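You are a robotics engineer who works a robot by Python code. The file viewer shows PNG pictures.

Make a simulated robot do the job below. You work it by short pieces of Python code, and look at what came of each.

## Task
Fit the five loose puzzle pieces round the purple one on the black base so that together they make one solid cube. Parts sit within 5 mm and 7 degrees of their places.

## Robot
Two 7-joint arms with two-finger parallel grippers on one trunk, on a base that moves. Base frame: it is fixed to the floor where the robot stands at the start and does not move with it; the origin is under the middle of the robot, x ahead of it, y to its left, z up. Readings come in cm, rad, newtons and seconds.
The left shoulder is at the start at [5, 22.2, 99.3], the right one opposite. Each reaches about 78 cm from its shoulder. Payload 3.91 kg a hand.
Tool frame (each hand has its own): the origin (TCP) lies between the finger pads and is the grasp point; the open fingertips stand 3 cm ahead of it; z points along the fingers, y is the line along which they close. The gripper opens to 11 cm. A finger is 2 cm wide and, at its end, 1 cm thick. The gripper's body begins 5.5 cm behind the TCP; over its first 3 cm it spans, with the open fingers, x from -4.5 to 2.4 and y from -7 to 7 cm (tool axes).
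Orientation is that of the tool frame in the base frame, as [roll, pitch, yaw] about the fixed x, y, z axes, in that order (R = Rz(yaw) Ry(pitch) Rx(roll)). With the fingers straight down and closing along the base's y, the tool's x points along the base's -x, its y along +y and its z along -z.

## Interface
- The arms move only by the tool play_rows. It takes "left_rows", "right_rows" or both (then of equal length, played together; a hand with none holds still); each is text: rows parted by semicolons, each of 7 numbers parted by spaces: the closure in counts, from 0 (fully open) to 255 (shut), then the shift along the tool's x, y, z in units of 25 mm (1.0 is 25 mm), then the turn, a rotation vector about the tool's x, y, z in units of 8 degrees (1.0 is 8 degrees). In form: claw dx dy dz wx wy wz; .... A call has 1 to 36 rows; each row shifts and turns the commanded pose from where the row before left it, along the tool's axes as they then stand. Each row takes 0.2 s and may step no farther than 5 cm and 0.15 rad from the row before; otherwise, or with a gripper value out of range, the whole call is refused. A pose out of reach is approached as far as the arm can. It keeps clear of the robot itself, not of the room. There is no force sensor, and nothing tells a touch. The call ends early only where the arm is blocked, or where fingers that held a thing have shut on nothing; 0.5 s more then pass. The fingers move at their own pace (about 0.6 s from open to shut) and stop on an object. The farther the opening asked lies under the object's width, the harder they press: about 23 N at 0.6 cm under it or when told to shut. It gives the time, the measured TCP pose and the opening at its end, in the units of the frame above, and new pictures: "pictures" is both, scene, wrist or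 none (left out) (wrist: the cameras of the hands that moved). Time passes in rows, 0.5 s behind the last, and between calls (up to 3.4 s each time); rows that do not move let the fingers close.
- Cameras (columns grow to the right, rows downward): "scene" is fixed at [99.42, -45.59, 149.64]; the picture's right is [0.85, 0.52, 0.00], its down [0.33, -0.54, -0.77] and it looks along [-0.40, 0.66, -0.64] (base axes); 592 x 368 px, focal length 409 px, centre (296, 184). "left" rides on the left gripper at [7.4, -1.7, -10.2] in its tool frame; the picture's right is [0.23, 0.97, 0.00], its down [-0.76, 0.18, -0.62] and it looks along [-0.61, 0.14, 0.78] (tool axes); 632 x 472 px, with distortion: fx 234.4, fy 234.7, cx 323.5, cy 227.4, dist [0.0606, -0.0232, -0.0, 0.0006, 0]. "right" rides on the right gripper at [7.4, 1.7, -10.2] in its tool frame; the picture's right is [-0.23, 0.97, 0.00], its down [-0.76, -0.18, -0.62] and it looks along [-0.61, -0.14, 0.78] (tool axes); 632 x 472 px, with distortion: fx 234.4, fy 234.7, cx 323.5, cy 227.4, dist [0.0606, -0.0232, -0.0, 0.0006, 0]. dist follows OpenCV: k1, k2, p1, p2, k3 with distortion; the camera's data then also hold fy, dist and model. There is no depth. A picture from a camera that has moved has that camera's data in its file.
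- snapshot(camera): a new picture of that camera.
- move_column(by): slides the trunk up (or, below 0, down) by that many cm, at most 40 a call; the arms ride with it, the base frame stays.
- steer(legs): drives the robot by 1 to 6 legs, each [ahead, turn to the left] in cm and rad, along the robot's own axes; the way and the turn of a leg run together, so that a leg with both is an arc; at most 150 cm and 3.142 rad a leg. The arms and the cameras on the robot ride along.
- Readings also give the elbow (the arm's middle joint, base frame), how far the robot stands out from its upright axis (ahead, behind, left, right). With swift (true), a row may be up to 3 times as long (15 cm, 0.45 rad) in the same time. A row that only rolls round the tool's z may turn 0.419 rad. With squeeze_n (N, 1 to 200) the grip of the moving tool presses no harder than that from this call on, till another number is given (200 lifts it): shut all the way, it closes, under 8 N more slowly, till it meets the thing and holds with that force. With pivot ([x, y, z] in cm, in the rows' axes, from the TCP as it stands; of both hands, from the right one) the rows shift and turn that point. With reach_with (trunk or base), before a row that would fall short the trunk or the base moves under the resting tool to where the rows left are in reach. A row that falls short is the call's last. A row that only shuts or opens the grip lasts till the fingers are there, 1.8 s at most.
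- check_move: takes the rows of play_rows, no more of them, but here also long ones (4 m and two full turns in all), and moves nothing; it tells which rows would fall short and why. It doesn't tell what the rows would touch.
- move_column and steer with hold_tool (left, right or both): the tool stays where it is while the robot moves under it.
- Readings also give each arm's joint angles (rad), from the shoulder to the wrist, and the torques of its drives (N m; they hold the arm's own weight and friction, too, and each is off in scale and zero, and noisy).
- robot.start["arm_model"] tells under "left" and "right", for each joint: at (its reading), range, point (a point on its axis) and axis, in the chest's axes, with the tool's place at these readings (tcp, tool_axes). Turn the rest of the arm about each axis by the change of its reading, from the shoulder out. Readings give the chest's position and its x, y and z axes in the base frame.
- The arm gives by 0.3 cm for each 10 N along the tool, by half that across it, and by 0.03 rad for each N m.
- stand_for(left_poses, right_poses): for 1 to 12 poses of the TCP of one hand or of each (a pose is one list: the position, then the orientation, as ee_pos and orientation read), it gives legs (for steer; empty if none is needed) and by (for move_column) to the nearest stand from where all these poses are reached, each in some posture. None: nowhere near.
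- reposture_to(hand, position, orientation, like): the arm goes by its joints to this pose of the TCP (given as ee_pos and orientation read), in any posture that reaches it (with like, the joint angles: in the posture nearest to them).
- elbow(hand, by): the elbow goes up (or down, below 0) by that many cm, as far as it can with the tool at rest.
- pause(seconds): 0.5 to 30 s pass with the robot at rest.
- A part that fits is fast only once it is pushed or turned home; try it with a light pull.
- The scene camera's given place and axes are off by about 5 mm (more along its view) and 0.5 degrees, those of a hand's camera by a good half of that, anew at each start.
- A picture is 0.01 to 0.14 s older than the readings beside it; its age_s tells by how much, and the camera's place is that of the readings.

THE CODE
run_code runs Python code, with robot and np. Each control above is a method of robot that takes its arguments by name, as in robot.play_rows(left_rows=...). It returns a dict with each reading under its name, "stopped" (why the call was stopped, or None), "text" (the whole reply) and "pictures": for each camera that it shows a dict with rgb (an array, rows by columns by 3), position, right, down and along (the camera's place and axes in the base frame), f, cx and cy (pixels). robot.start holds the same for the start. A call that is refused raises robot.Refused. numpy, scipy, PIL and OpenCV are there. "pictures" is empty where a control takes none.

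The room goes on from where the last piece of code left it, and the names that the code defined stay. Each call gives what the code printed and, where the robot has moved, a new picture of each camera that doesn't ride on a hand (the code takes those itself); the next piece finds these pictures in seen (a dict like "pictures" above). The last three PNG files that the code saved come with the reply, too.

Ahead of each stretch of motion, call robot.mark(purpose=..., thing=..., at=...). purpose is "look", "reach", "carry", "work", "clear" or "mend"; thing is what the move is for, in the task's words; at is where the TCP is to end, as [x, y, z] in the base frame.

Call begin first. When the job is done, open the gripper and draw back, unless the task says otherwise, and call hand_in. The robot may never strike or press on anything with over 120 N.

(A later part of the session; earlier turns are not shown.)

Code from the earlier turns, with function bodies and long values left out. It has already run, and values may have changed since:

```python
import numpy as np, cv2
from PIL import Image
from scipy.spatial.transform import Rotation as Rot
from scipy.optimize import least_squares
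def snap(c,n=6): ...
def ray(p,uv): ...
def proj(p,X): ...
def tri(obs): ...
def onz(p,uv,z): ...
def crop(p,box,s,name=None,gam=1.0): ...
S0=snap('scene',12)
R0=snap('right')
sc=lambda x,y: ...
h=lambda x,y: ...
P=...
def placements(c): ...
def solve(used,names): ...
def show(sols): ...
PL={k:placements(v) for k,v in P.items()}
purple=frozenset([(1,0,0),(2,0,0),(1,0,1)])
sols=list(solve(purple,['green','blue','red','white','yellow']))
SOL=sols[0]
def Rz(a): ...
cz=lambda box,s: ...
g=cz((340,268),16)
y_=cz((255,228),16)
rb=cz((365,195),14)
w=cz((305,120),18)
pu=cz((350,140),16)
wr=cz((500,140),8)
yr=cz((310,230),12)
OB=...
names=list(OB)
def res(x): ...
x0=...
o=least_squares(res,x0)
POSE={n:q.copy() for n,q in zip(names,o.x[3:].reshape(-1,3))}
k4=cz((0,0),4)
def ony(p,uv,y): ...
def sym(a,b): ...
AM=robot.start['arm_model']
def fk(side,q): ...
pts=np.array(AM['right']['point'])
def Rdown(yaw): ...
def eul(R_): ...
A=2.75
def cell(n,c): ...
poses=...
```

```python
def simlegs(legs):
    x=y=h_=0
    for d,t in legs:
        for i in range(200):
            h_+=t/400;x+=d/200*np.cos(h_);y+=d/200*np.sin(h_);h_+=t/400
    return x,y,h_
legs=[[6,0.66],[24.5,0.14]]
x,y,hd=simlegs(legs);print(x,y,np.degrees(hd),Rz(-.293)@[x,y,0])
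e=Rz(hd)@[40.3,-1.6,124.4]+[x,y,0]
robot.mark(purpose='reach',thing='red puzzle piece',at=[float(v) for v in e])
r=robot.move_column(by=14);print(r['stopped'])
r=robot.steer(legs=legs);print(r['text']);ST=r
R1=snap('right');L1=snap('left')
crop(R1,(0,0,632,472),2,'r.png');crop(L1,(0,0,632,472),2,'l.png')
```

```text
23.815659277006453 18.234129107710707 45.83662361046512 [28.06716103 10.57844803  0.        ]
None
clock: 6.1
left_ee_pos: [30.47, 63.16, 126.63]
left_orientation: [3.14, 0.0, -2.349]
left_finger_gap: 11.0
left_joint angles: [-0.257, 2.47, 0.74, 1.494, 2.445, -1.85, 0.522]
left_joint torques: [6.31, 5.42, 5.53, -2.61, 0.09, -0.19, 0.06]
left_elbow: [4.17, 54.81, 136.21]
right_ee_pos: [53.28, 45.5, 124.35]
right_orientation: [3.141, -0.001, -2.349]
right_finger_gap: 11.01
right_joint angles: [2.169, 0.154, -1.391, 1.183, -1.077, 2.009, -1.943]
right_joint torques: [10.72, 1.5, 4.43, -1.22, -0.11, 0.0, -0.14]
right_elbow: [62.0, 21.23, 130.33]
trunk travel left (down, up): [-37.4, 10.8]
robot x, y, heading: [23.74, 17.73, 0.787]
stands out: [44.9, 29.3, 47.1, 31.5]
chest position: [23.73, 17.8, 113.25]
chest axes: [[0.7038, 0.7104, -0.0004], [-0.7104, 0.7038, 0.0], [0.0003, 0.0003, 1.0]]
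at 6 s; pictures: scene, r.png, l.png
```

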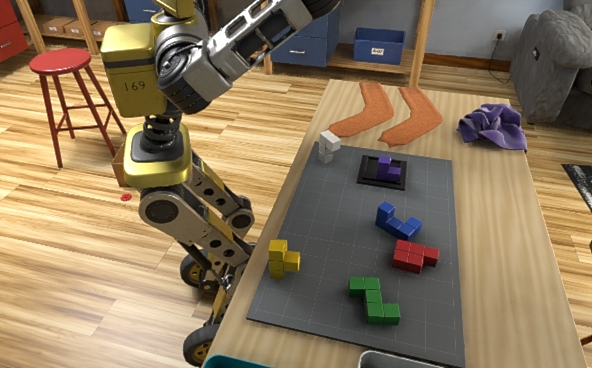

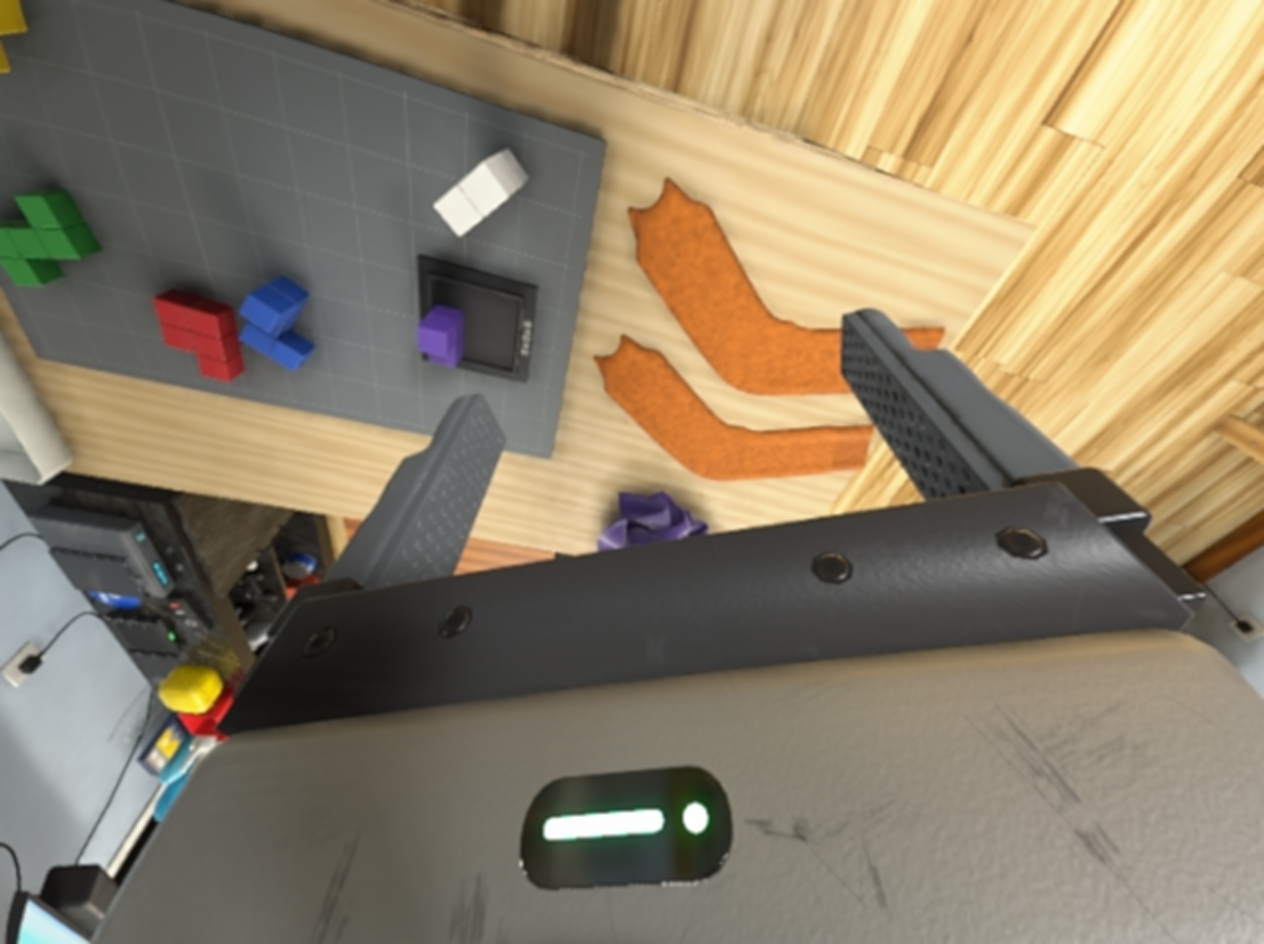

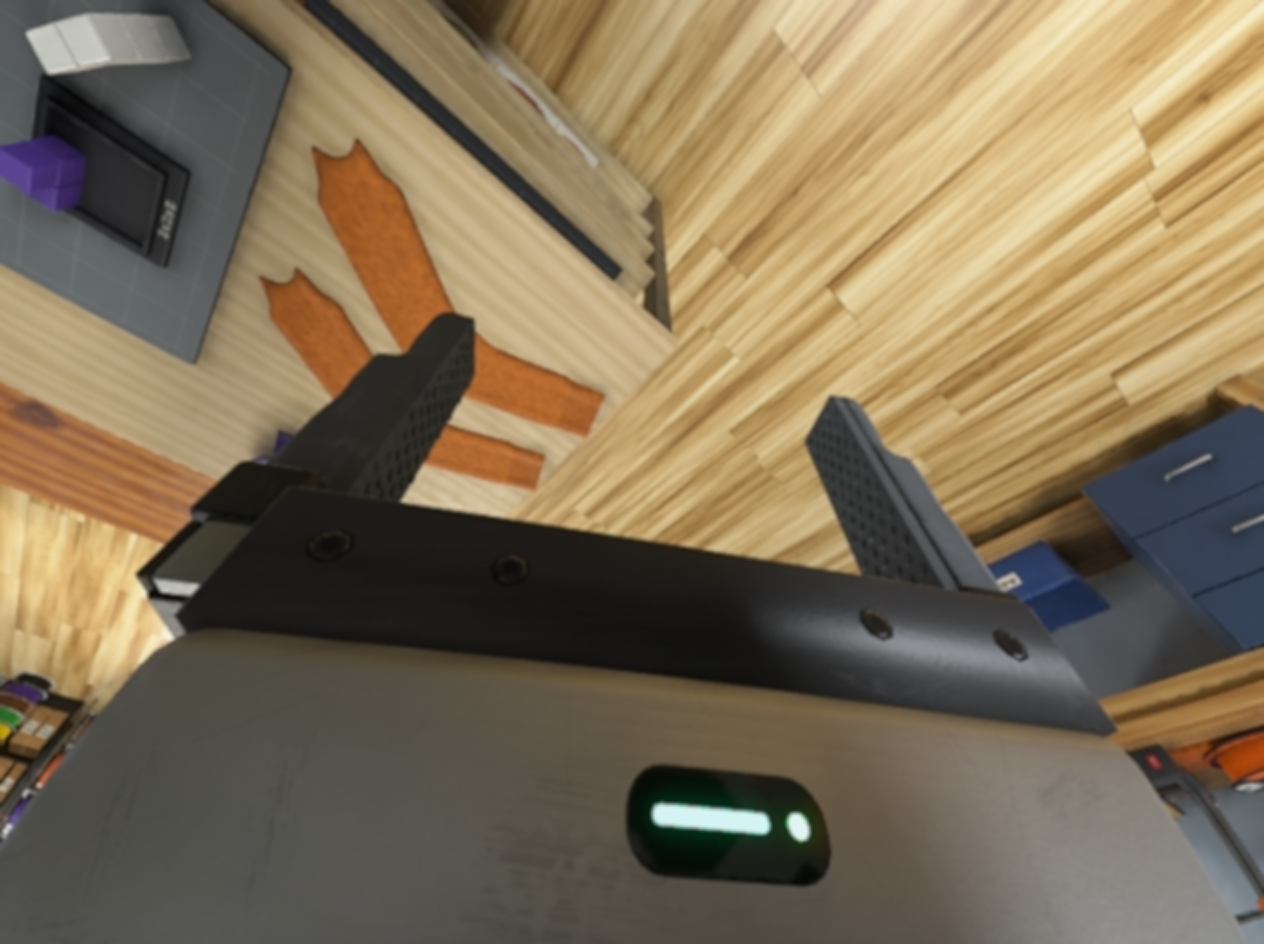

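```python
def tcp(st=None):
    st=st or ST
    return np.array(st['right_ee_pos'],float),Rot.from_euler('xyz',st['right_orientation']).as_matrix()
PSI=np.radians(45)
def curpsi():
    _,R_=tcp();a=np.arctan2(-R_[1,0],-R_[0,0]);return PSI+(a-PSI+np.pi)%(2*np.pi)-np.pi
CL=0
def claw(gap): return int(round(np.clip(255*(1-gap/11.),0,255)))
def mkrows(way,cl=None,v=4.0,w=0.14,blend=2.5,clfrom=0.):
    """way: list of (pos,psi); corners are rounded, speed eased"""
    p0,R0_=tcp();ps0=curpsi();K=v/w
    W=[np.r_[p0,ps0*K]]+[np.r_[p,ps*K] for p,ps in way]
    pts=[W[0]]
    for i in range(1,len(W)-1):
        a,b=W[i-1]-W[i],W[i+1]-W[i];la,lb=np.linalg.norm(a),np.linalg.norm(b)
        a=W[i]+a/la*min(blend,la/2);b=W[i]+b/lb*min(blend*3,lb/2)
        pts+=[(1-t)**2*a+2*t*(1-t)*W[i]+t*t*b for t in np.linspace(0,1,12)]
    pts=np.array(pts+[W[-1]]);d=np.diff(pts,axis=0)
    s=np.r_[0,np.cumsum(np.maximum(np.linalg.norm(d[:,:3],axis=1),abs(d[:,3]))+1e-9)]
    for n in range(2,80):
        prof=np.minimum(1,np.minimum(np.arange(1,n+1),np.arange(n,0,-1))/3.5)
        if prof.sum()*v>=s[-1]:break
    ss=np.cumsum(prof)/prof.sum()*s[-1]
    Q=np.array([np.interp(ss,s,pts[:,k]) for k in range(4)]).T
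    tilt=Rot.from_matrix(Rdown(ps0).T@R0_).as_rotvec()
    rows=[];pp,RR=p0,R0_
    for i,q in enumerate(Q):
        f=ss[i]/s[-1]
        Rn=Rdown(q[3]/K)@Rot.from_rotvec(tilt*(1-f)+TILT*f).as_matrix()
        dp=RR.T@(q[:3]-pp)/2.5;dw=np.degrees(Rot.from_matrix(RR.T@Rn).as_rotvec())/8
        c=CL if (cl is None or f<clfrom) else cl
        rows.append('%d '%c+' '.join('%.5f'%x for x in np.r_[dp,dw]));pp,RR=q[:3],Rn
    return rows
TILT=np.zeros(3)
def play(rows,**k):
    global ST,CL
    r=robot.play_rows(right_rows='; '.join(rows),**k);ST=r;CL=int(rows[-1].split()[0])
    print(len(rows),'rows; stop',r['stopped'],'t',r['clock'],'pos',r['right_ee_pos'],'ori',r['right_orientation'],'gap',r['right_finger_gap'],'\n q',r['right_joint angles'],'tq',r['right_joint torques'],'elbow',r['right_elbow'],'chest',r['chest position'])
    return r
def go(way,cl=None,sq=None,**k):
    global PSI
    rows=mkrows(way,cl,**k);r=play(rows,**({'squeeze_n':sq} if sq else {}));PSI=way[-1][1]
    print(' err',(tcp()[0]-way[-1][0]).round(2),np.degrees(curpsi()-PSI).round(2));return r
def check(way,**k): print(robot.check_move(right_rows='; '.join(mkrows(way,**k)))['text'])
def mark(p,t,at): robot.mark(purpose=p,thing=t,at=[float(v) for v in at])
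V={}
def look(name):
    p=snap('right');p['tcp']=tcp();V[name]=p;crop(p,(0,0,632,472),2,'r.png');return p
R0['tcp']=tcp(robot.start);R1['tcp']=tcp();V['R0']=R0;V['R1']=R1
for p in (R0,R1):
    t,R_=p['tcp'];print(R_.T@(p['position']-t),[(R_.T@p[k]).round(4) for k in('right','down','along')])
rad=np.radians
print(cell('red',(1.5,1.5,1)))
way=[(np.array([77.,30,100]),rad(-55))]
check(way+[(cell('red',(1.5,1.5,1.4)),rad(-78))])
```

```text
[  7.24110699   1.85959235 -10.32110391] [array([-2.261e-01,  9.741e-01,  2.000e-04]), array([-0.7622, -0.1768, -0.6227]), array([-0.6065, -0.1409,  0.7825])]
[  7.31718586   1.64968383 -10.26171206] [array([-2.305e-01,  9.731e-01, -1.000e-04]), array([-0.7604, -0.1802, -0.6239]), array([-0.6071, -0.1438,  0.7815])]
[91.44695134 14.20873764 87.05      ]
every row is in reach
at 6 s; pictures: scene
```

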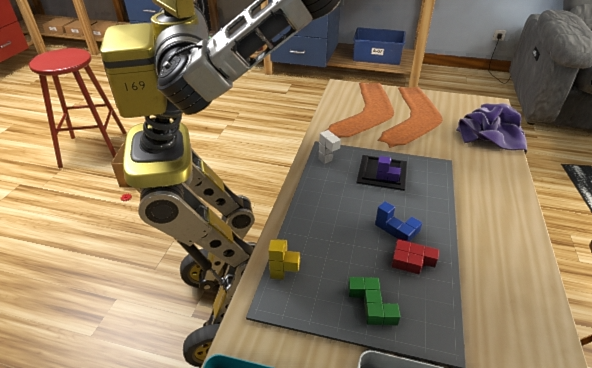

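```python
mark('reach','red puzzle piece',way[-1][0])
go(way);look('A');
```

```text
16 rows; stop None t 9.8 pos [77.05, 29.75, 100.15] ori [-3.138, -0.001, 2.179] gap 11.01 
 q [2.082, 0.944, -2.077, 1.691, -1.29, 1.463, -0.731] tq [10.02, -3.32, 5.98, -0.59, -0.12, -0.09, -0.13] elbow [71.51, 1.76, 121.9] chest [23.81, 17.94, 113.28]
 err [ 0.05 -0.25  0.15] -0.15
at 10 s; pictures: scene, r.png
```

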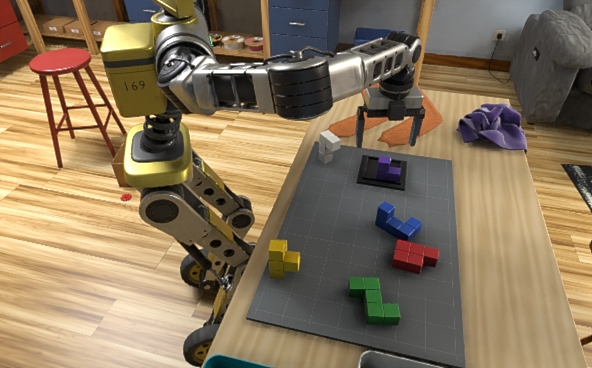

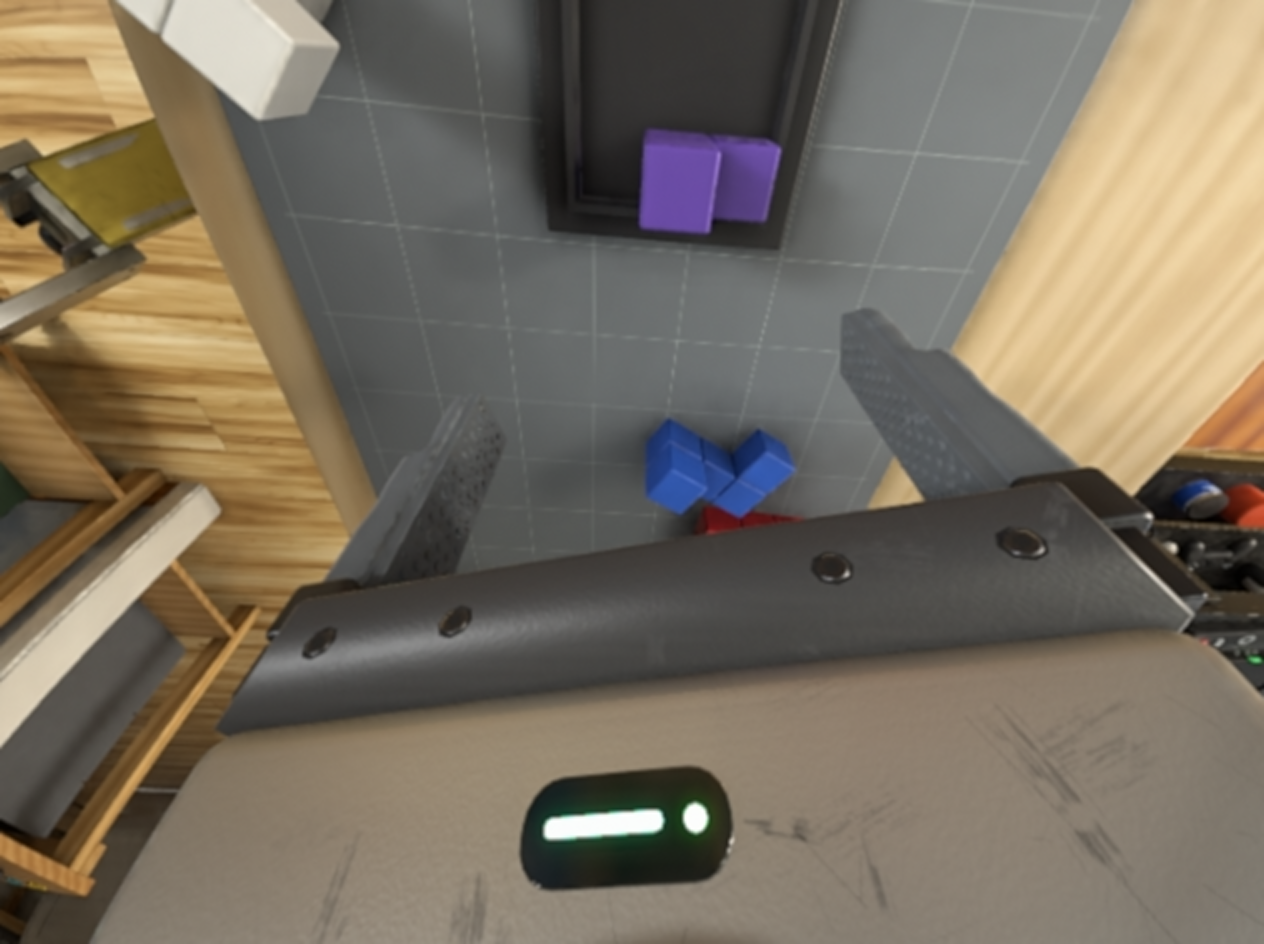

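```python
from scipy.ndimage import map_coordinates
P['purple']=list(purple)
G=0.03;CH=0.07
def edges(n,ts=(.2,.4,.6,.8)):
    cs=set(P[n]);E=np.eye(3,dtype=int);out=[]
    for c in cs:
        for a in range(3):
            for s1 in(-1,1):
                for s2 in(-1,1):
                    n1,n2=s1*E[(a+1)%3],s2*E[(a+2)%3]
                    if tuple(c+n1) in cs or tuple(c+n2) in cs: continue
                    for t in ts: out.append([np.array(c)+.5+.5*(n1+n2)+(t-.5)*E[a],E[a],n1,n2])
    return np.array(out,float)
ED={n:edges(n) for n in P}
def hitbox(o,X,lo,hi):
    d=X-o;d=np.where(abs(d)<1e-9,1e-9,d);t1=(lo-o)/d;t2=(hi-o)/d
    tn=np.minimum(t1,t2).max(1);tf=np.maximum(t1,t2).min(1)
    return (tn<tf)&(tn<1)&(tf>0)
BODY=np.zeros((472,632),np.uint8)
cv2.fillPoly(BODY,[(np.array([(80,944),(210,725),(262,625),(295,578),(355,570),(640,535),(1000,478),(1100,458),(1155,505),(1215,600),(1200,630),(1264,690),(1264,944)])/2).astype(np.int32)],1)
def camadj(p,d):
    B=np.c_[p['right'],p['down'],p['along']];u,_,vt=np.linalg.svd(B);B=u@vt
    q=dict(p);q['position']=p['position']+B@d[:3];B=B@Rot.from_rotvec(d[3:]).as_matrix()
    q['right'],q['down'],q['along']=B.T;return q
CT=np.array([7.35,1.72,-10.25]);CB=np.array([[-.228,.9737,0],[-.7615,-.1783,-.6232],[-.6068,-.1421,.7821]]).T
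def toolof(p):
    B=np.c_[p['right'],p['down'],p['along']];R_=B@CB.T;return p['position']-R_@CT,R_
def visible(p,n,world):
    R_,t=world[n];e=ED[n];o=R_.T@(p['position']-t)
    X=e[:,0]*A-G*(e[:,2]+e[:,3]);v=o-X;v/=np.linalg.norm(v,axis=1)[:,None]
    c1=(v*e[:,2]).sum(1);c2=(v*e[:,3]).sum(1)
    ok=((c1>0)|(c2>0))&~((c1>0)&(c1<.13))&~((c2>0)&(c2<.13))
    sil=(c1<0)|(c2<0)
    off=np.where(sil[:,None],np.where((c1>0)[:,None],np.where((c1>-c2)[:,None],-e[:,2],-e[:,3]),np.where((c2>-c1)[:,None],-e[:,3],-e[:,2])),-.5*(e[:,2]+e[:,3]))
    Xw=X@R_.T+t
    for m,(Rm,tm) in world.items():
        om=Rm.T@(p['position']-tm);Xm=(Xw+(p['position']-Xw)/np.linalg.norm(p['position']-Xw,axis=1)[:,None]*.9-tm)@Rm
        for c in P[m]:
            ok&=~hitbox(om,Xm,np.array(c)*A-.05,np.array(c)*A+A+.05)
    uv=proj(p,Xw);H,W=p['rgb'].shape[:2]
    ok&=(uv[:,0]>5)&(uv[:,0]<W-6)&(uv[:,1]>5)&(uv[:,1]<H-6)&((Xw-p['position'])@p['along']/np.linalg.norm(Xw-p['position'],axis=1)>.5)
    if 'tcp' in p:
        ii=np.clip(uv.astype(int),0,[W-1,H-1]);ok&=BODY[ii[:,1],ii[:,0]]==0
        tt,Rt=toolof(p);g2=p.get('gap',11)/2
        for s in(-1,1):
            for z1,th in((3.3,1.35),(1.2,1.9)):
                ys=sorted([s*(g2-.25),s*(g2+th)])
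                ok&=~hitbox(CT,(Xw-tt)@Rt,np.array([-1.3,ys[0],-6]),np.array([1.3,ys[1],z1]))
    return e[ok],off[ok],sil[ok]
def mpts(e,off,Rt,a,g,ch): return (e[:,0]*a-g*(e[:,2]+e[:,3])+ch*off)@Rt[0].T+Rt[1]
def measure(p,n,world,rng=3,thr=3.5):
    e,off,sil=visible(p,n,world)
    if len(e)==0:return None
    X=mpts(e,off,world[n],A,G,CH);uv=proj(p,X);tg=proj(p,X+.2*e[:,1]@world[n][0].T)-uv
    ln=np.linalg.norm(tg,axis=1);nr=np.c_[-tg[:,1],tg[:,0]]/ln[:,None]
    s=np.arange(-rng-.75,rng+.76,.25);tt=np.linspace(-1.2,1.2,7)
    Q=uv[:,None,None]+s[None,:,None,None]*nr[:,None,None]+tt[None,None,:,None]*tg[:,None,None]
    if 'up' not in p: p['up']=cv2.resize(p['rgb'].astype(np.float32),None,fx=3,fy=3,interpolation=cv2.INTER_CUBIC)
    I=np.stack([map_coordinates(p['up'][...,c],[Q[...,1]*3+1,Q[...,0]*3+1],order=1,mode='nearest').mean(2) for c in range(3)],-1)
    D=I[:,4:]-I[:,:-4];Dm=D.mean(-1,keepdims=True);gm=np.sqrt(((D-Dm)**2).sum(-1)*2+Dm[...,0]**2);s=s[2:-2]
    k=(gm*np.exp(-.5*(s/(rng*1.2))**2)).argmax(1);ii=np.arange(len(k))
    for _ in range(3):
        k=np.clip(k,1,len(s)-2);k=k+np.stack([gm[ii,k-1],gm[ii,k],gm[ii,k+1]]).argmax(0)-1
    ok=(k>0)&(k<len(s)-1)&(ln>.25);k=np.clip(k,1,len(s)-2)
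    a,b,c=gm[ii,k-1],gm[ii,k],gm[ii,k+1];ok&=b>thr
    d=s[k]+.25*np.clip(.5*(a-c)/(a-2*b+c-1e-9),-1,1)
    return dict(e=e[ok],off=off[ok],uv=(uv+d[:,None]*nr)[ok],nr=nr[ok],w=(np.where(sil,1,.5)*np.minimum(1,b/15))[ok])
def eres(p,m,Rt,a,g,ch): return ((proj(p,mpts(m['e'],m['off'],Rt,a,g,ch))-m['uv'])*m['nr']).sum(1)*m['w']
def overlay(p,world,box,s,name,ms=None,gam=.8):
    im=np.ascontiguousarray(crop(p,box,s,None,gam))
    f=lambda uv:tuple(int(round(v*16)) for v in ((uv-np.array(box[:2])+.5)*s-.5))
    for n in world:
        e,off,sil=visible(p,n,world)
        if not len(e):continue
        X=mpts(e,off,world[n],A,G,CH);T=.12*e[:,1]@world[n][0].T
        for a,b in zip(proj(p,X-T),proj(p,X+T)): cv2.line(im,f(a),f(b),(0,255,255),1,cv2.LINE_AA,4)
    if name:Image.fromarray(im).save(name)
    return im
rob=lambda r,c=1.5:np.sign(r)*np.sqrt(c*c*np.log1p((r/c)**2))
V['S0']=S0;V['L1']=L1
USE={'S0':names,'R0':['white'],'R1':names,'A':['purple','blue','white'],'L1':['white','purple']}
PAR={'g':np.array([2.75,.03,.07,84.3,.6]),'he':np.zeros(6)}
for n in names:PAR[n]=POSE[n].copy()
def W0(par,ns=names): return {n:(Rz(par[n][2]),np.r_[par[n][:2],par['g'][3]+(par['g'][4] if n=='purple' else 0)]) for n in ns}
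def cam(v,par=None):
    par=par or PAR;return camadj(V[v],par.get('v'+v,np.zeros(6))+(par['he'] if 'tcp' in V[v] else 0))
def bundle(rngs):
    global A,G,CH
    for v in USE:
        PAR.setdefault('v'+v,np.zeros(6))
        if 'up' not in V[v]: V[v]['up']=cv2.resize(V[v]['rgb'].astype(np.float32),None,fx=3,fy=3,interpolation=cv2.INTER_CUBIC)
    ks=list(PAR);ix=np.cumsum([0]+[len(PAR[k]) for k in ks]);un=lambda x:{k:x[ix[i]:ix[i+1]] for i,k in enumerate(ks)}
    for rng in rngs:
        M={}
        for v in USE:
            wd={**W0(PAR,USE[v]),**V[v].get('extra',{})}
            for n in USE[v]:
                m=measure(cam(v),n,wd,rng if v[0]!='S' else min(rng,2))
                if m and len(m['e']):M[v,n]=m
        def f(x):
            q=un(x);wd=W0(q);cs={v:cam(v,q) for v in USE}
            r=[rob(eres(cs[v],m,wd[n],*q['g'][:3])/.3)*.5 for (v,n),m in M.items()]
            r+=[q['he']/np.repeat([.3,.005],3),(q['g'][1:3]-[.03,.07])/.05]
            for v in USE: r.append(q['v'+v]/np.repeat(([.15,.003] if v=='R0' else [.06,.002]) if 'tcp' in V[v] else [.5,.008],3))
            return np.concatenate(r)
        o=least_squares(f,np.concatenate([PAR[k] for k in ks]),x_scale='jac',max_nfev=25);PAR.update(un(o.x));A,G,CH=PAR['g'][:3]
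    sd=un(np.sqrt(np.diag(np.linalg.pinv(o.jac.T@o.jac))))
    for k in ks: print(k,PAR[k].round(3),'+-',sd[k].round(3),np.degrees(PAR[k][2]).round(2) if k in names else '')
    wd=W0(PAR);print({k:(len(m['e']),float(np.std(eres(cam(k[0]),m,wd[k[1]],A,G,CH)).round(2))) for k,m in M.items()})
np.set_printoptions(suppress=True,linewidth=170)
bundle([6,4,2.5,2])
overlay(cam('A'),W0(PAR),(260,0,430,280),5,'a.png');overlay(cam('R1'),W0(PAR),(0,50,290,210),5,'b.png');overlay(cam('S0'),W0(PAR),(255,120,450,335),6,'c.png');
```

```text
g [ 2.794  0.018  0.087 83.891  0.786] +- [0.013 0.011 0.024 0.285 0.052] 
he [-0.224 -0.074  0.002 -0.003 -0.     0.002] +- [0.107 0.175 0.198 0.002 0.002 0.002] 
green [89.581 -5.641  0.507] +- [0.157 0.164 0.006] 29.07
red [88.654  8.785  0.198] +- [0.143 0.138 0.009] 11.36
blue [81.061 18.138 -0.237] +- [0.112 0.108 0.005] -13.57
yellow [69.266 -6.133  0.422] +- [0.144 0.149 0.015] 24.16
white [58.216 33.557 -0.448] +- [0.078 0.084 0.006] -25.65
purple [72.657 31.502  0.294] +- [0.098 0.095 0.008] 16.87
vS0 [-0.101  0.253 -0.394 -0.004  0.003  0.005] +- [0.285 0.3   0.326 0.002 0.003 0.003] 
vR0 [ 0.007  0.043  0.05  -0.002 -0.001  0.   ] +- [0.134 0.124 0.129 0.003 0.002 0.003] 
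vR1 [ 0.001 -0.001  0.004 -0.001  0.     0.001] +- [0.059 0.059 0.057 0.002 0.002 0.002] 
vA [-0.011 -0.008 -0.012  0.001  0.    -0.   ] +- [0.059 0.058 0.056 0.002 0.002 0.002] 
vL1 [-0.2   -0.054 -0.14  -0.006 -0.003 -0.003] +- [0.259 0.314 0.271 0.004 0.003 0.004] 
{('S0', 'green'): (69, 0.28), ('S0', 'red'): (52, 0.25), ('S0', 'blue'): (80, 0.22), ('S0', 'yellow'): (44, 0.32), ('S0', 'white'): (68, 0.28), ('S0', 'purple'): (52, 0.51), ('R0', 'white'): (72, 0.27), ('R1', 'green'): (67, 0.37), ('R1', 'red'): (70, 0.37), ('R1', 'blue'): (85, 0.3), ('R1', 'yellow'): (5, 0.05), ('R1', 'white'): (52, 0.23), ('R1', 'purple'): (57, 0.33), ('A', 'purple'): (16, 0.13), ('A', 'blue'): (88, 0.23), ('A', 'white'): (24, 0.33), ('L1', 'white'): (32, 0.14), ('L1', 'purple'): (45, 0.18)}
at 10 s; pictures: a.png, b.png, c.png
```

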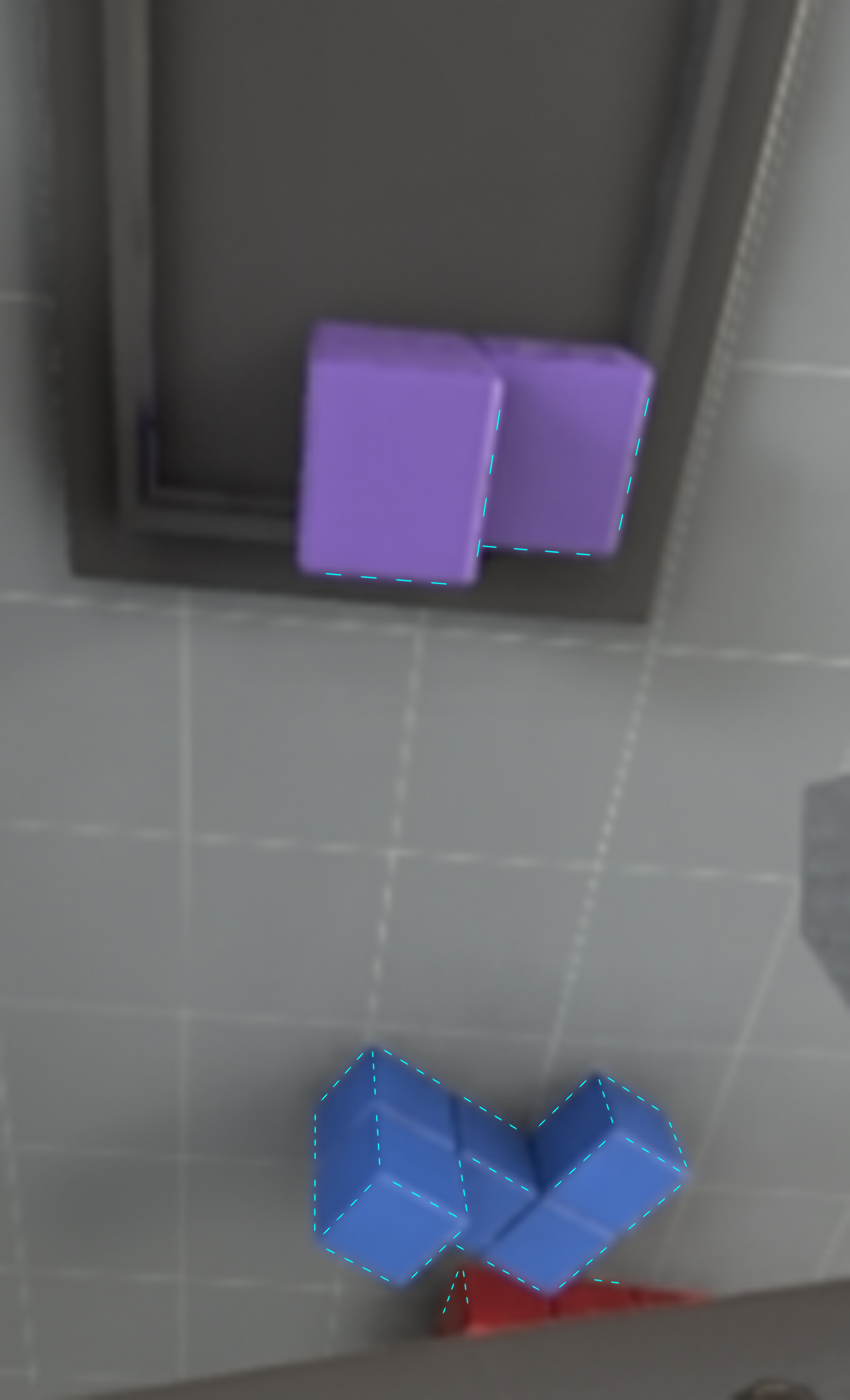

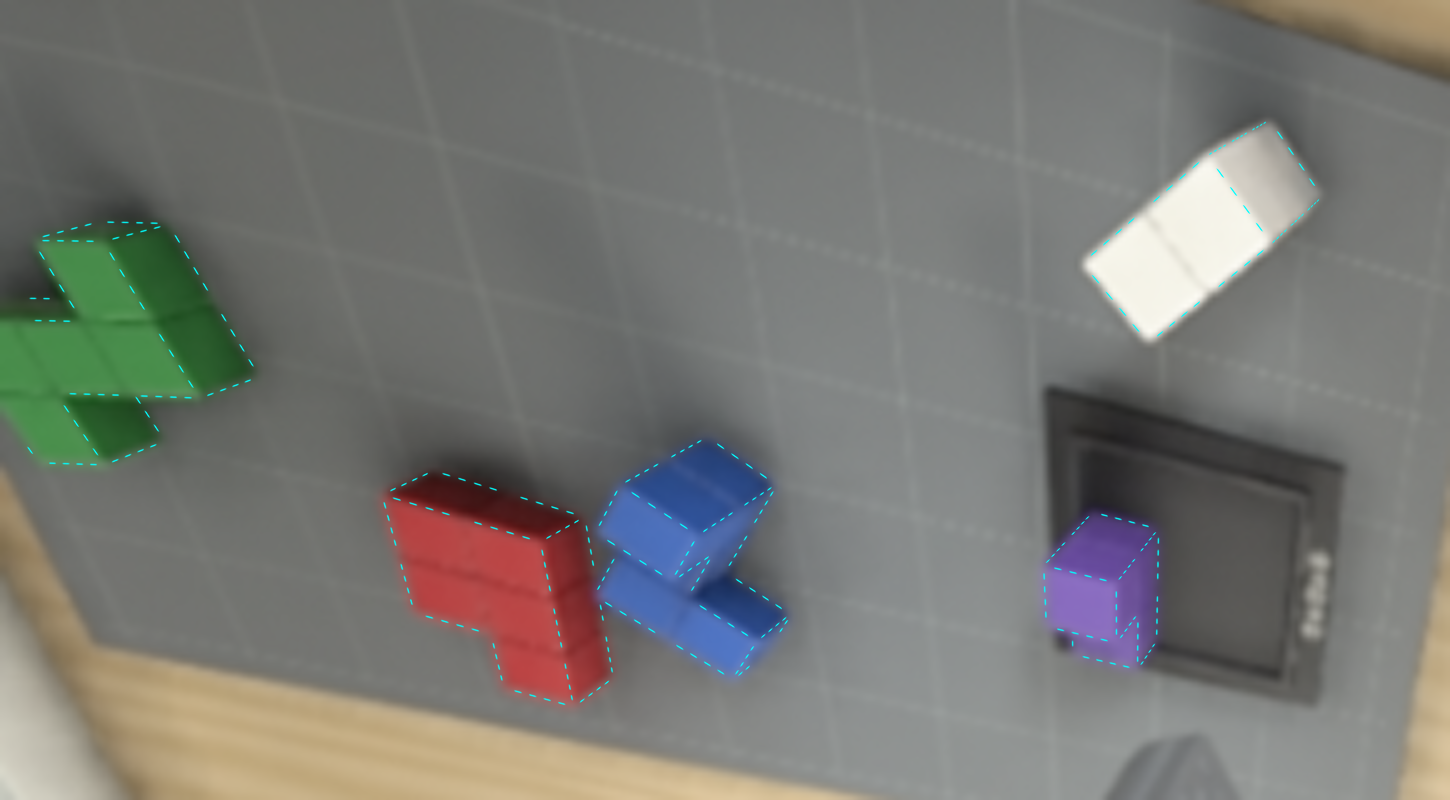

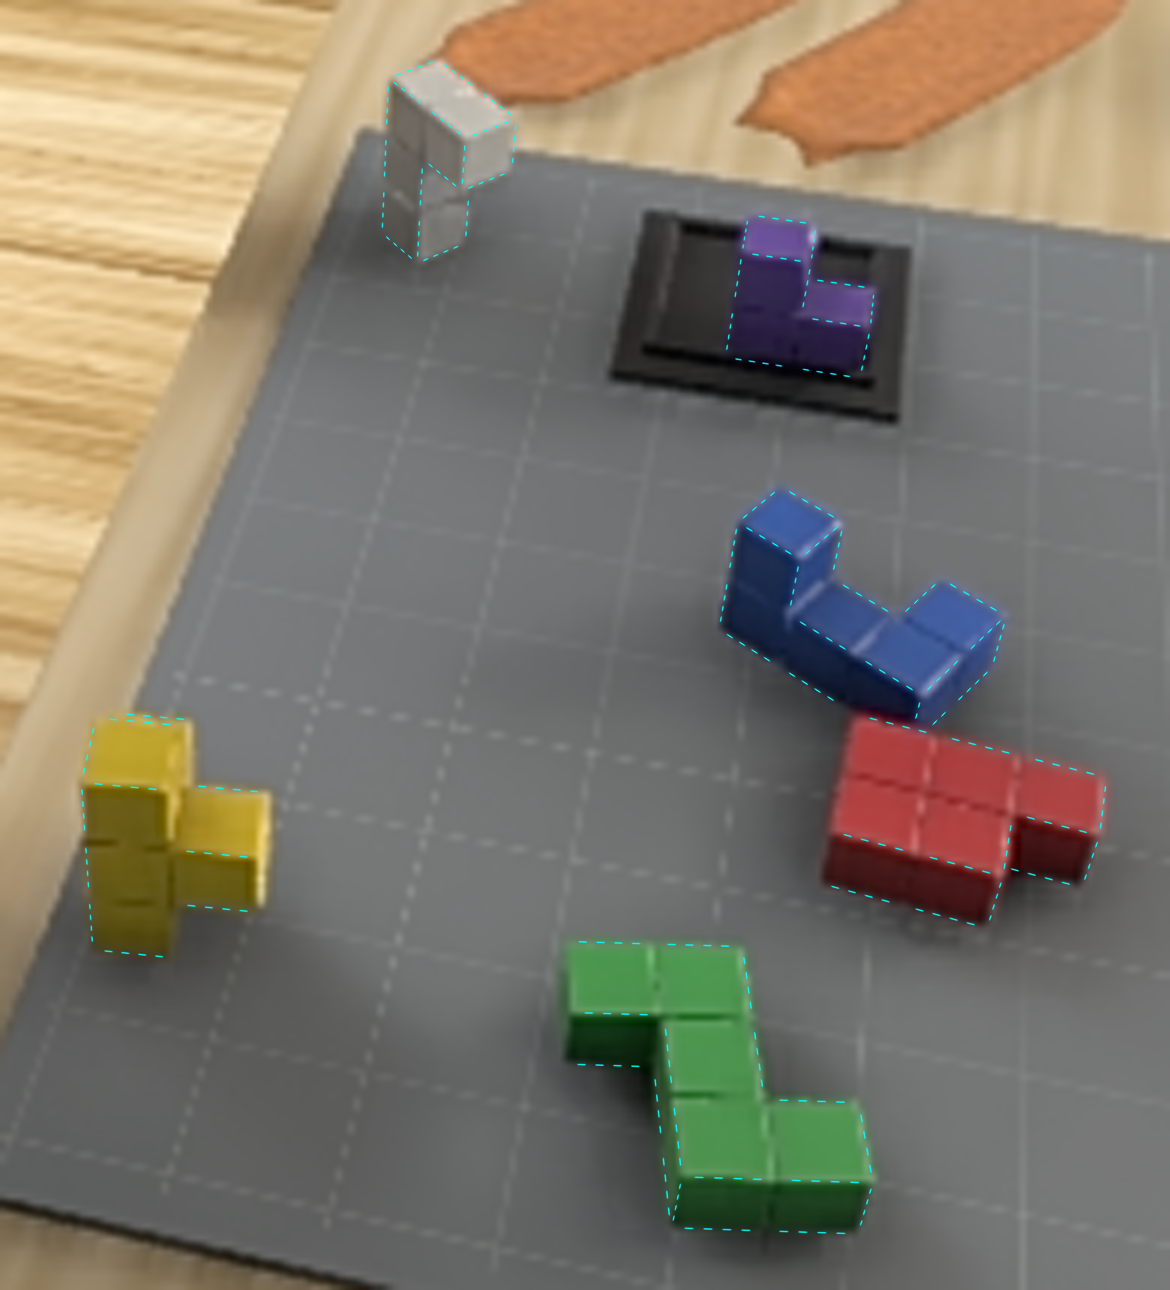

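```python
def visible(p,n,world):
    R_,t=world[n];e=ED[n];o=R_.T@(p['position']-t)
    X=e[:,0]*A-G*(e[:,2]+e[:,3]);v=o-X;v/=np.linalg.norm(v,axis=1)[:,None]
    c1=(v*e[:,2]).sum(1);c2=(v*e[:,3]).sum(1)
    sil=(c1<0)|(c2<0)
    ok=((c1>0)|(c2>0))&(sil|(np.minimum(c1,c2)>.13))
    off=np.where(sil[:,None],np.where((c1>0)[:,None],np.where((c1>-c2)[:,None],-e[:,2],-e[:,3]),np.where((c2>-c1)[:,None],-e[:,3],-e[:,2])),-.5*(e[:,2]+e[:,3]))
    Xw=X@R_.T+t
    for m,(Rm,tm) in world.items():
        om=Rm.T@(p['position']-tm);Xm=(Xw+(p['position']-Xw)/np.linalg.norm(p['position']-Xw,axis=1)[:,None]*.4-tm)@Rm
        mg=-max(G,0)-.01 if m==n else .1
        for c in P[m]: ok&=~hitbox(om,Xm,np.array(c)*A-mg,np.array(c)*A+A+mg)
    if n in INBASE: ok&=Xw[:,2]>PAR['g'][3]+PAR['g'][4]+.9
    uv=proj(p,Xw);H,W=p['rgb'].shape[:2]
    ok&=(uv[:,0]>5)&(uv[:,0]<W-6)&(uv[:,1]>5)&(uv[:,1]<H-6)&((Xw-p['position'])@p['along']/np.linalg.norm(Xw-p['position'],axis=1)>.5)
    if 'tcp' in p:
        ii=np.clip(uv.astype(int),0,[W-1,H-1]);ok&=BODY[ii[:,1],ii[:,0]]==0
        tt,Rt=toolof(p);g2=p.get('gap',11)/2
        for s in(-1,1):
            for z1,th in((3.4,1.35),(1.2,1.9)):
                ys=sorted([s*(g2-.25),s*(g2+th)])
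                ok&=~hitbox(CT,(Xw-tt)@Rt,np.array([-1.3,ys[0],-6]),np.array([1.3,ys[1],z1]))
    return e[ok],off[ok],sil[ok]
INBASE={'purple'}
def look(name):
    p=snap('right');p['tcp']=tcp();p['gap']=ST['right_finger_gap'];p['st']={k:v for k,v in ST.items() if k!='pictures'};V[name]=p;crop(p,(0,0,632,472),2,'r.png')
    p['up']=cv2.resize(p['rgb'].astype(np.float32),None,fx=3,fy=3,interpolation=cv2.INTER_CUBIC)
    t,R_=p['tcp'];print('cam in tool',R_.T@(p['position']-t));return p
def cell(n,c): R_,t=W0(PAR)[n];return R_@(np.array(c)*A)+t
up=lambda z:np.array([0,0,z*1.])
gp=cell('red',(1.5,1.45,0))+up(4.1);ps=PAR['red'][2]-np.pi/2
mark('reach','red puzzle piece',gp)
go([(gp+up(6.5),ps)]);look('B')
USE['B']=['red','blue','green','yellow']
bundle([5,3,2])
overlay(cam('B'),W0(PAR),(100,0,500,300),3,'a.png');
```

```text
9 rows; stop None t 12.0 pos [91.98, 13.62, 94.28] ori [3.138, 0.001, 1.772] gap 11.01 
 q [1.988, 1.216, -2.154, 1.278, -1.382, 1.429, -0.976] tq [8.56, -5.93, 5.49, -0.24, -0.17, -0.11, -0.09] elbow [70.55, -5.52, 116.84] chest [23.84, 17.87, 113.14]
 err [ 0.02  0.04 -0.21] 0.17
cam in tool [  7.36672075   1.79718974 -10.40098238]
g [ 2.796  0.021  0.092 83.944  0.803] +- [0.01  0.007 0.017 0.266 0.049] 
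he [-0.251  0.036 -0.016 -0.001 -0.001  0.002] +- [0.096 0.168 0.195 0.002 0.002 0.002] 
green [89.601 -5.761  0.507] +- [0.117 0.119 0.005] 29.06
red [88.674  8.639  0.204] +- [0.101 0.097 0.004] 11.71
blue [81.062 18.048 -0.232] +- [0.084 0.079 0.003] -13.27
yellow [69.339 -6.333  0.44 ] +- [0.102 0.105 0.011] 25.23
white [58.219 33.473 -0.444] +- [0.07  0.074 0.005] -25.45
purple [72.644 31.437  0.293] +- [0.08  0.081 0.007] 16.76
vS0 [-0.307  0.472 -0.484 -0.002  0.005  0.003] +- [0.257 0.257 0.27  0.002 0.003 0.002] 
vR0 [ 0.009  0.057  0.056 -0.002 -0.001  0.   ] +- [0.132 0.121 0.127 0.002 0.002 0.003] 
vR1 [ 0.004  0.005 -0.006 -0.001 -0.     0.   ] +- [0.059 0.058 0.056 0.002 0.001 0.001] 
vA [-0.004 -0.003  0.015 -0.     0.    -0.   ] +- [0.05  0.048 0.046 0.002 0.002 0.002] 
vL1 [-0.174 -0.115 -0.043 -0.004 -0.004 -0.005] +- [0.259 0.31  0.267 0.004 0.004 0.004] 
vB [-0.012 -0.009 -0.018  0.002  0.     0.   ] +- [0.053 0.05  0.05  0.002 0.002 0.001] 
{('S0', 'green'): (77, 0.43), ('S0', 'red'): (64, 0.26), ('S0', 'blue'): (80, 0.2), ('S0', 'yellow'): (63, 0.58), ('S0', 'white'): (69, 0.3), ('S0', 'purple'): (42, 0.31), ('R0', 'white'): (72, 0.28), ('R1', 'green'): (68, 0.44), ('R1', 'red'): (69, 0.27), ('R1', 'blue'): (88, 0.33), ('R1', 'yellow'): (4, 0.24), ('R1', 'white'): (52, 0.25), ('R1', 'purple'): (43, 0.39), ('A', 'purple'): (30, 0.17), ('A', 'blue'): (88, 0.22), ('A', 'white'): (24, 0.35), ('L1', 'white'): (52, 0.16), ('L1', 'purple'): (30, 0.21), ('B', 'red'): (64, 0.22), ('B', 'blue'): (74, 0.24), ('B', 'green'): (42, 0.17), ('B', 'yellow'): (22, 0.35)}
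at 12 s; pictures: scene, r.png, a.png
```

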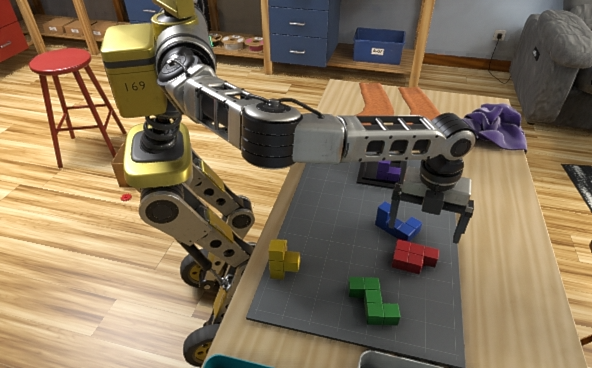

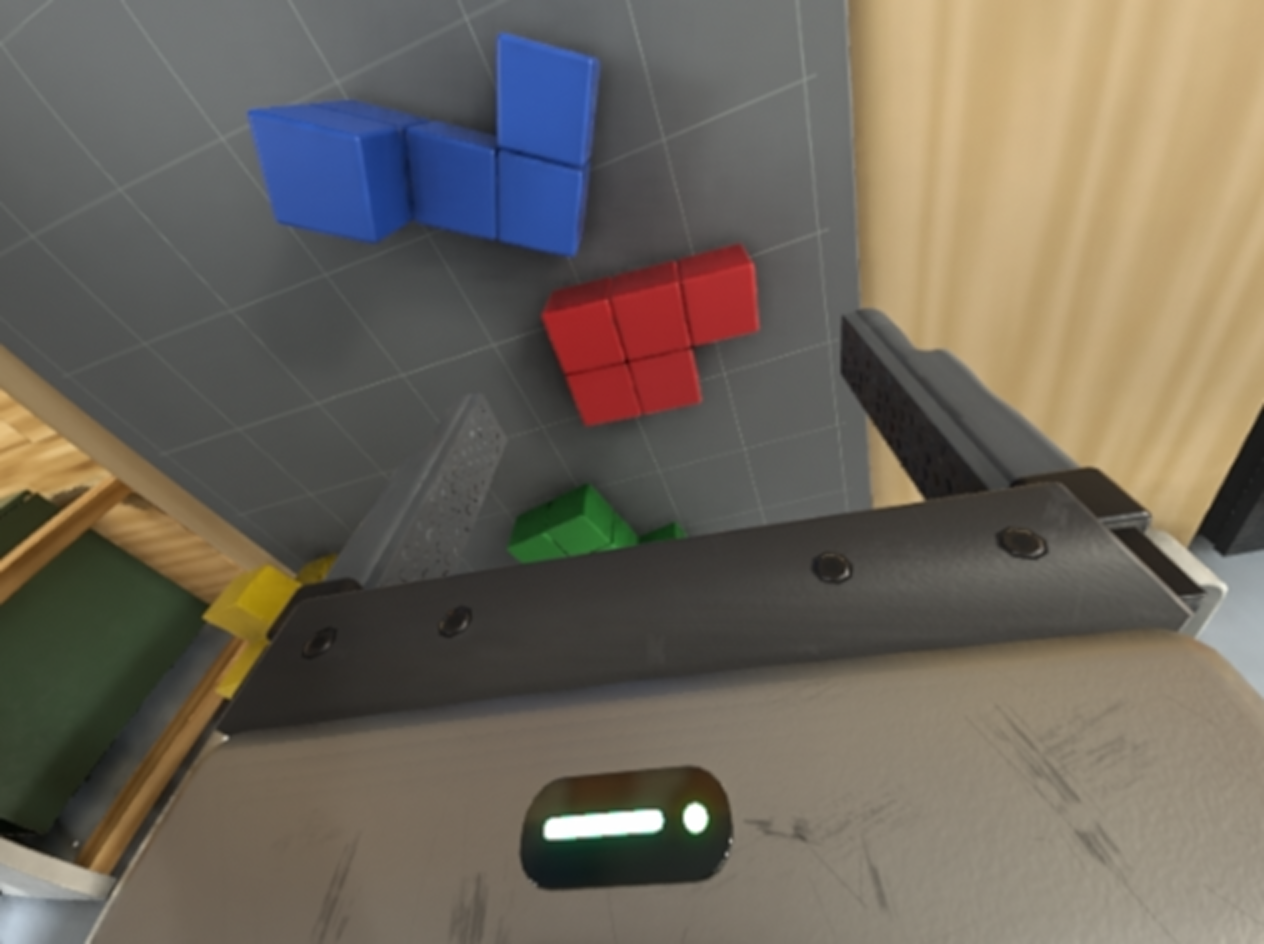

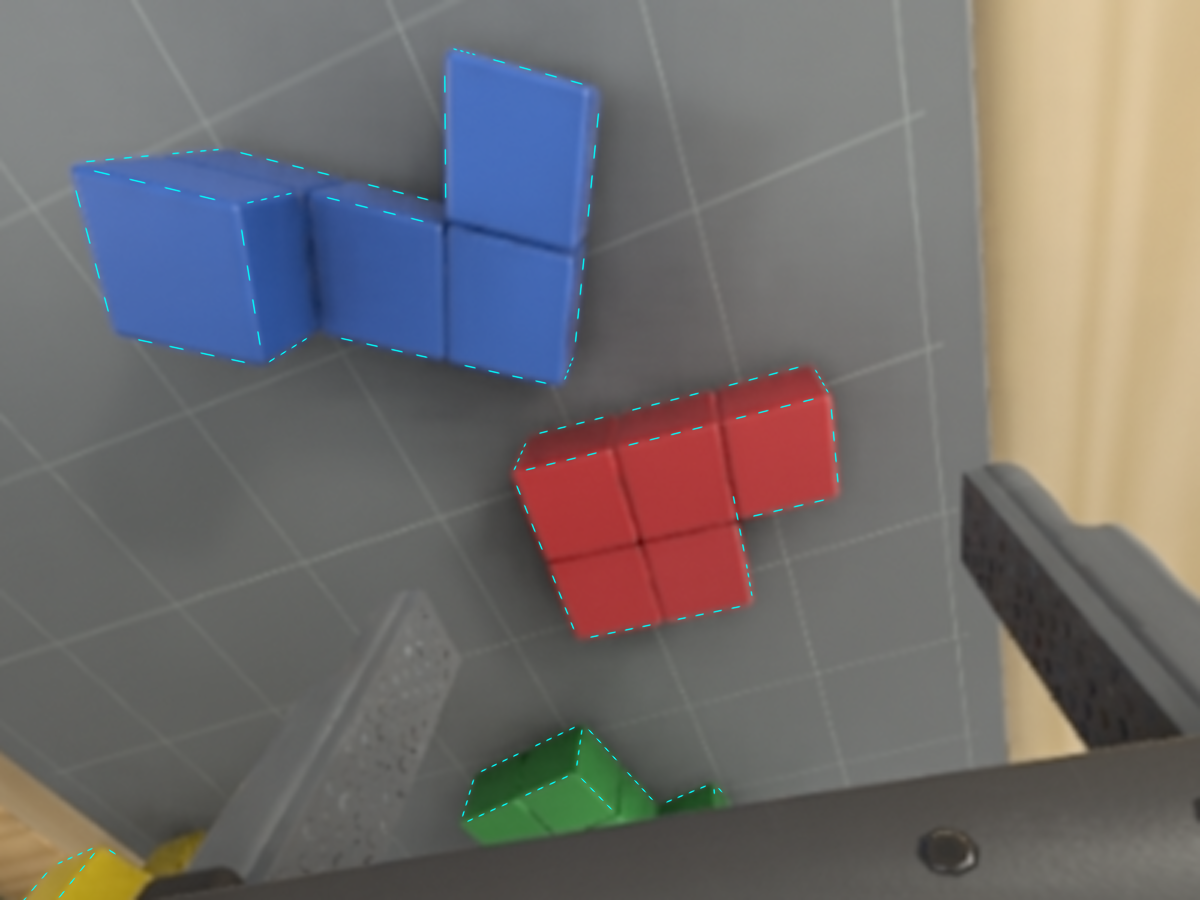

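```python
gp=cell('red',(1.5,1.47,0))+up(4.1);ps=PAR['red'][2]-np.pi/2
mark('reach','red puzzle piece',gp)
def grip(way,cl=None,**k):
    global PSI
    rows=mkrows(way,cl,**k)+['255 0 0 0 0 0 0'];r=play(rows);PSI=way[-1][1]
    print(' err',(tcp()[0]-way[-1][0]).round(2),np.degrees(curpsi()-PSI).round(2))
grip([(gp,ps)],claw(10.2),v=3);look('C')
def fit6(p,n,world,rngs=(5,3,2),sig=(.5,.5,.5,.03,.03,.05),verbose=True):
    R0_,t0=world[n];c=(np.mean(P[n],0)+.5)*A;cw=R0_@c+t0;x=np.zeros(6);wd=dict(world)
    def mk(x): R_=Rot.from_rotvec(x[3:]).as_matrix()@R0_;return R_,cw+x[:3]-R_@c
    for rng in rngs:
        m=measure(p,n,wd,rng)
        o=least_squares(lambda x:np.r_[rob(eres(p,m,mk(x),A,G,CH)/.3,1.5 if rng<4 else 5)*.5,x/np.array(sig)],x,x_scale=np.array(sig));x=o.x;wd[n]=mk(x)
    sd=np.sqrt(np.diag(np.linalg.inv(o.jac.T@o.jac)))
    if verbose: print(n,'shift',x[:3].round(2),'+-',sd[:3].round(2),'rot deg',np.degrees(x[3:]).round(2),'+-',np.degrees(sd[3:]).round(2),'n',len(m['e']),'rms',np.std(eres(p,m,wd[n],A,G,CH)).round(2))
    return wd[n]
wd=W0(PAR);wd['red']=fit6(cam('C'),'red',wd);fit6(cam('C'),'blue',wd)
def intool(v,Rt): t,R_=toolof(V[v]);return R_.T@Rt[0],R_.T@(Rt[1]-t)
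def fromtool(v,H): t,R_=toolof(V[v]);return R_@H[0],R_@H[1]+t
H=intool('C',wd['red']);print(H[0].round(3),H[0]@np.array([1.5,1.5,0])*A+H[1])
overlay(cam('C'),wd,(100,0,500,300),3,'a.png');
```

```text
6 rows; stop None t 14.1 pos [91.92, 13.61, 88.26] ori [3.138, 0.001, 1.772] gap 8.25 
 q [1.836, 1.203, -2.164, 1.264, -1.372, 1.272, -0.977] tq [9.1, -3.34, 5.54, -0.48, -0.14, -0.1, -0.09] elbow [70.7, -4.86, 115.36] chest [23.83, 17.86, 113.14]
 err [-0.03  0.09  0.22] -0.18
cam in tool [  7.36581314   1.55160934 -10.28186293]
red shift [-0.12 -0.15 -0.04] +- [0.01 0.02 0.04] rot deg [-1.19  0.12 -0.19] +- [0.41 0.73 0.4 ] n 51 rms 0.18
blue shift [-0.11 -0.12  0.01] +- [0.01 0.   0.01] rot deg [-0.39  0.41  0.03] +- [0.18 0.27 0.08] n 67 rms 0.4
[[ 0.001  1.     0.016]
 [ 1.    -0.001  0.008]
 [ 0.008  0.016 -1.   ]] [-0.14699792  0.04150622  4.43554127]
at 14 s; pictures: scene, r.png, a.png
```

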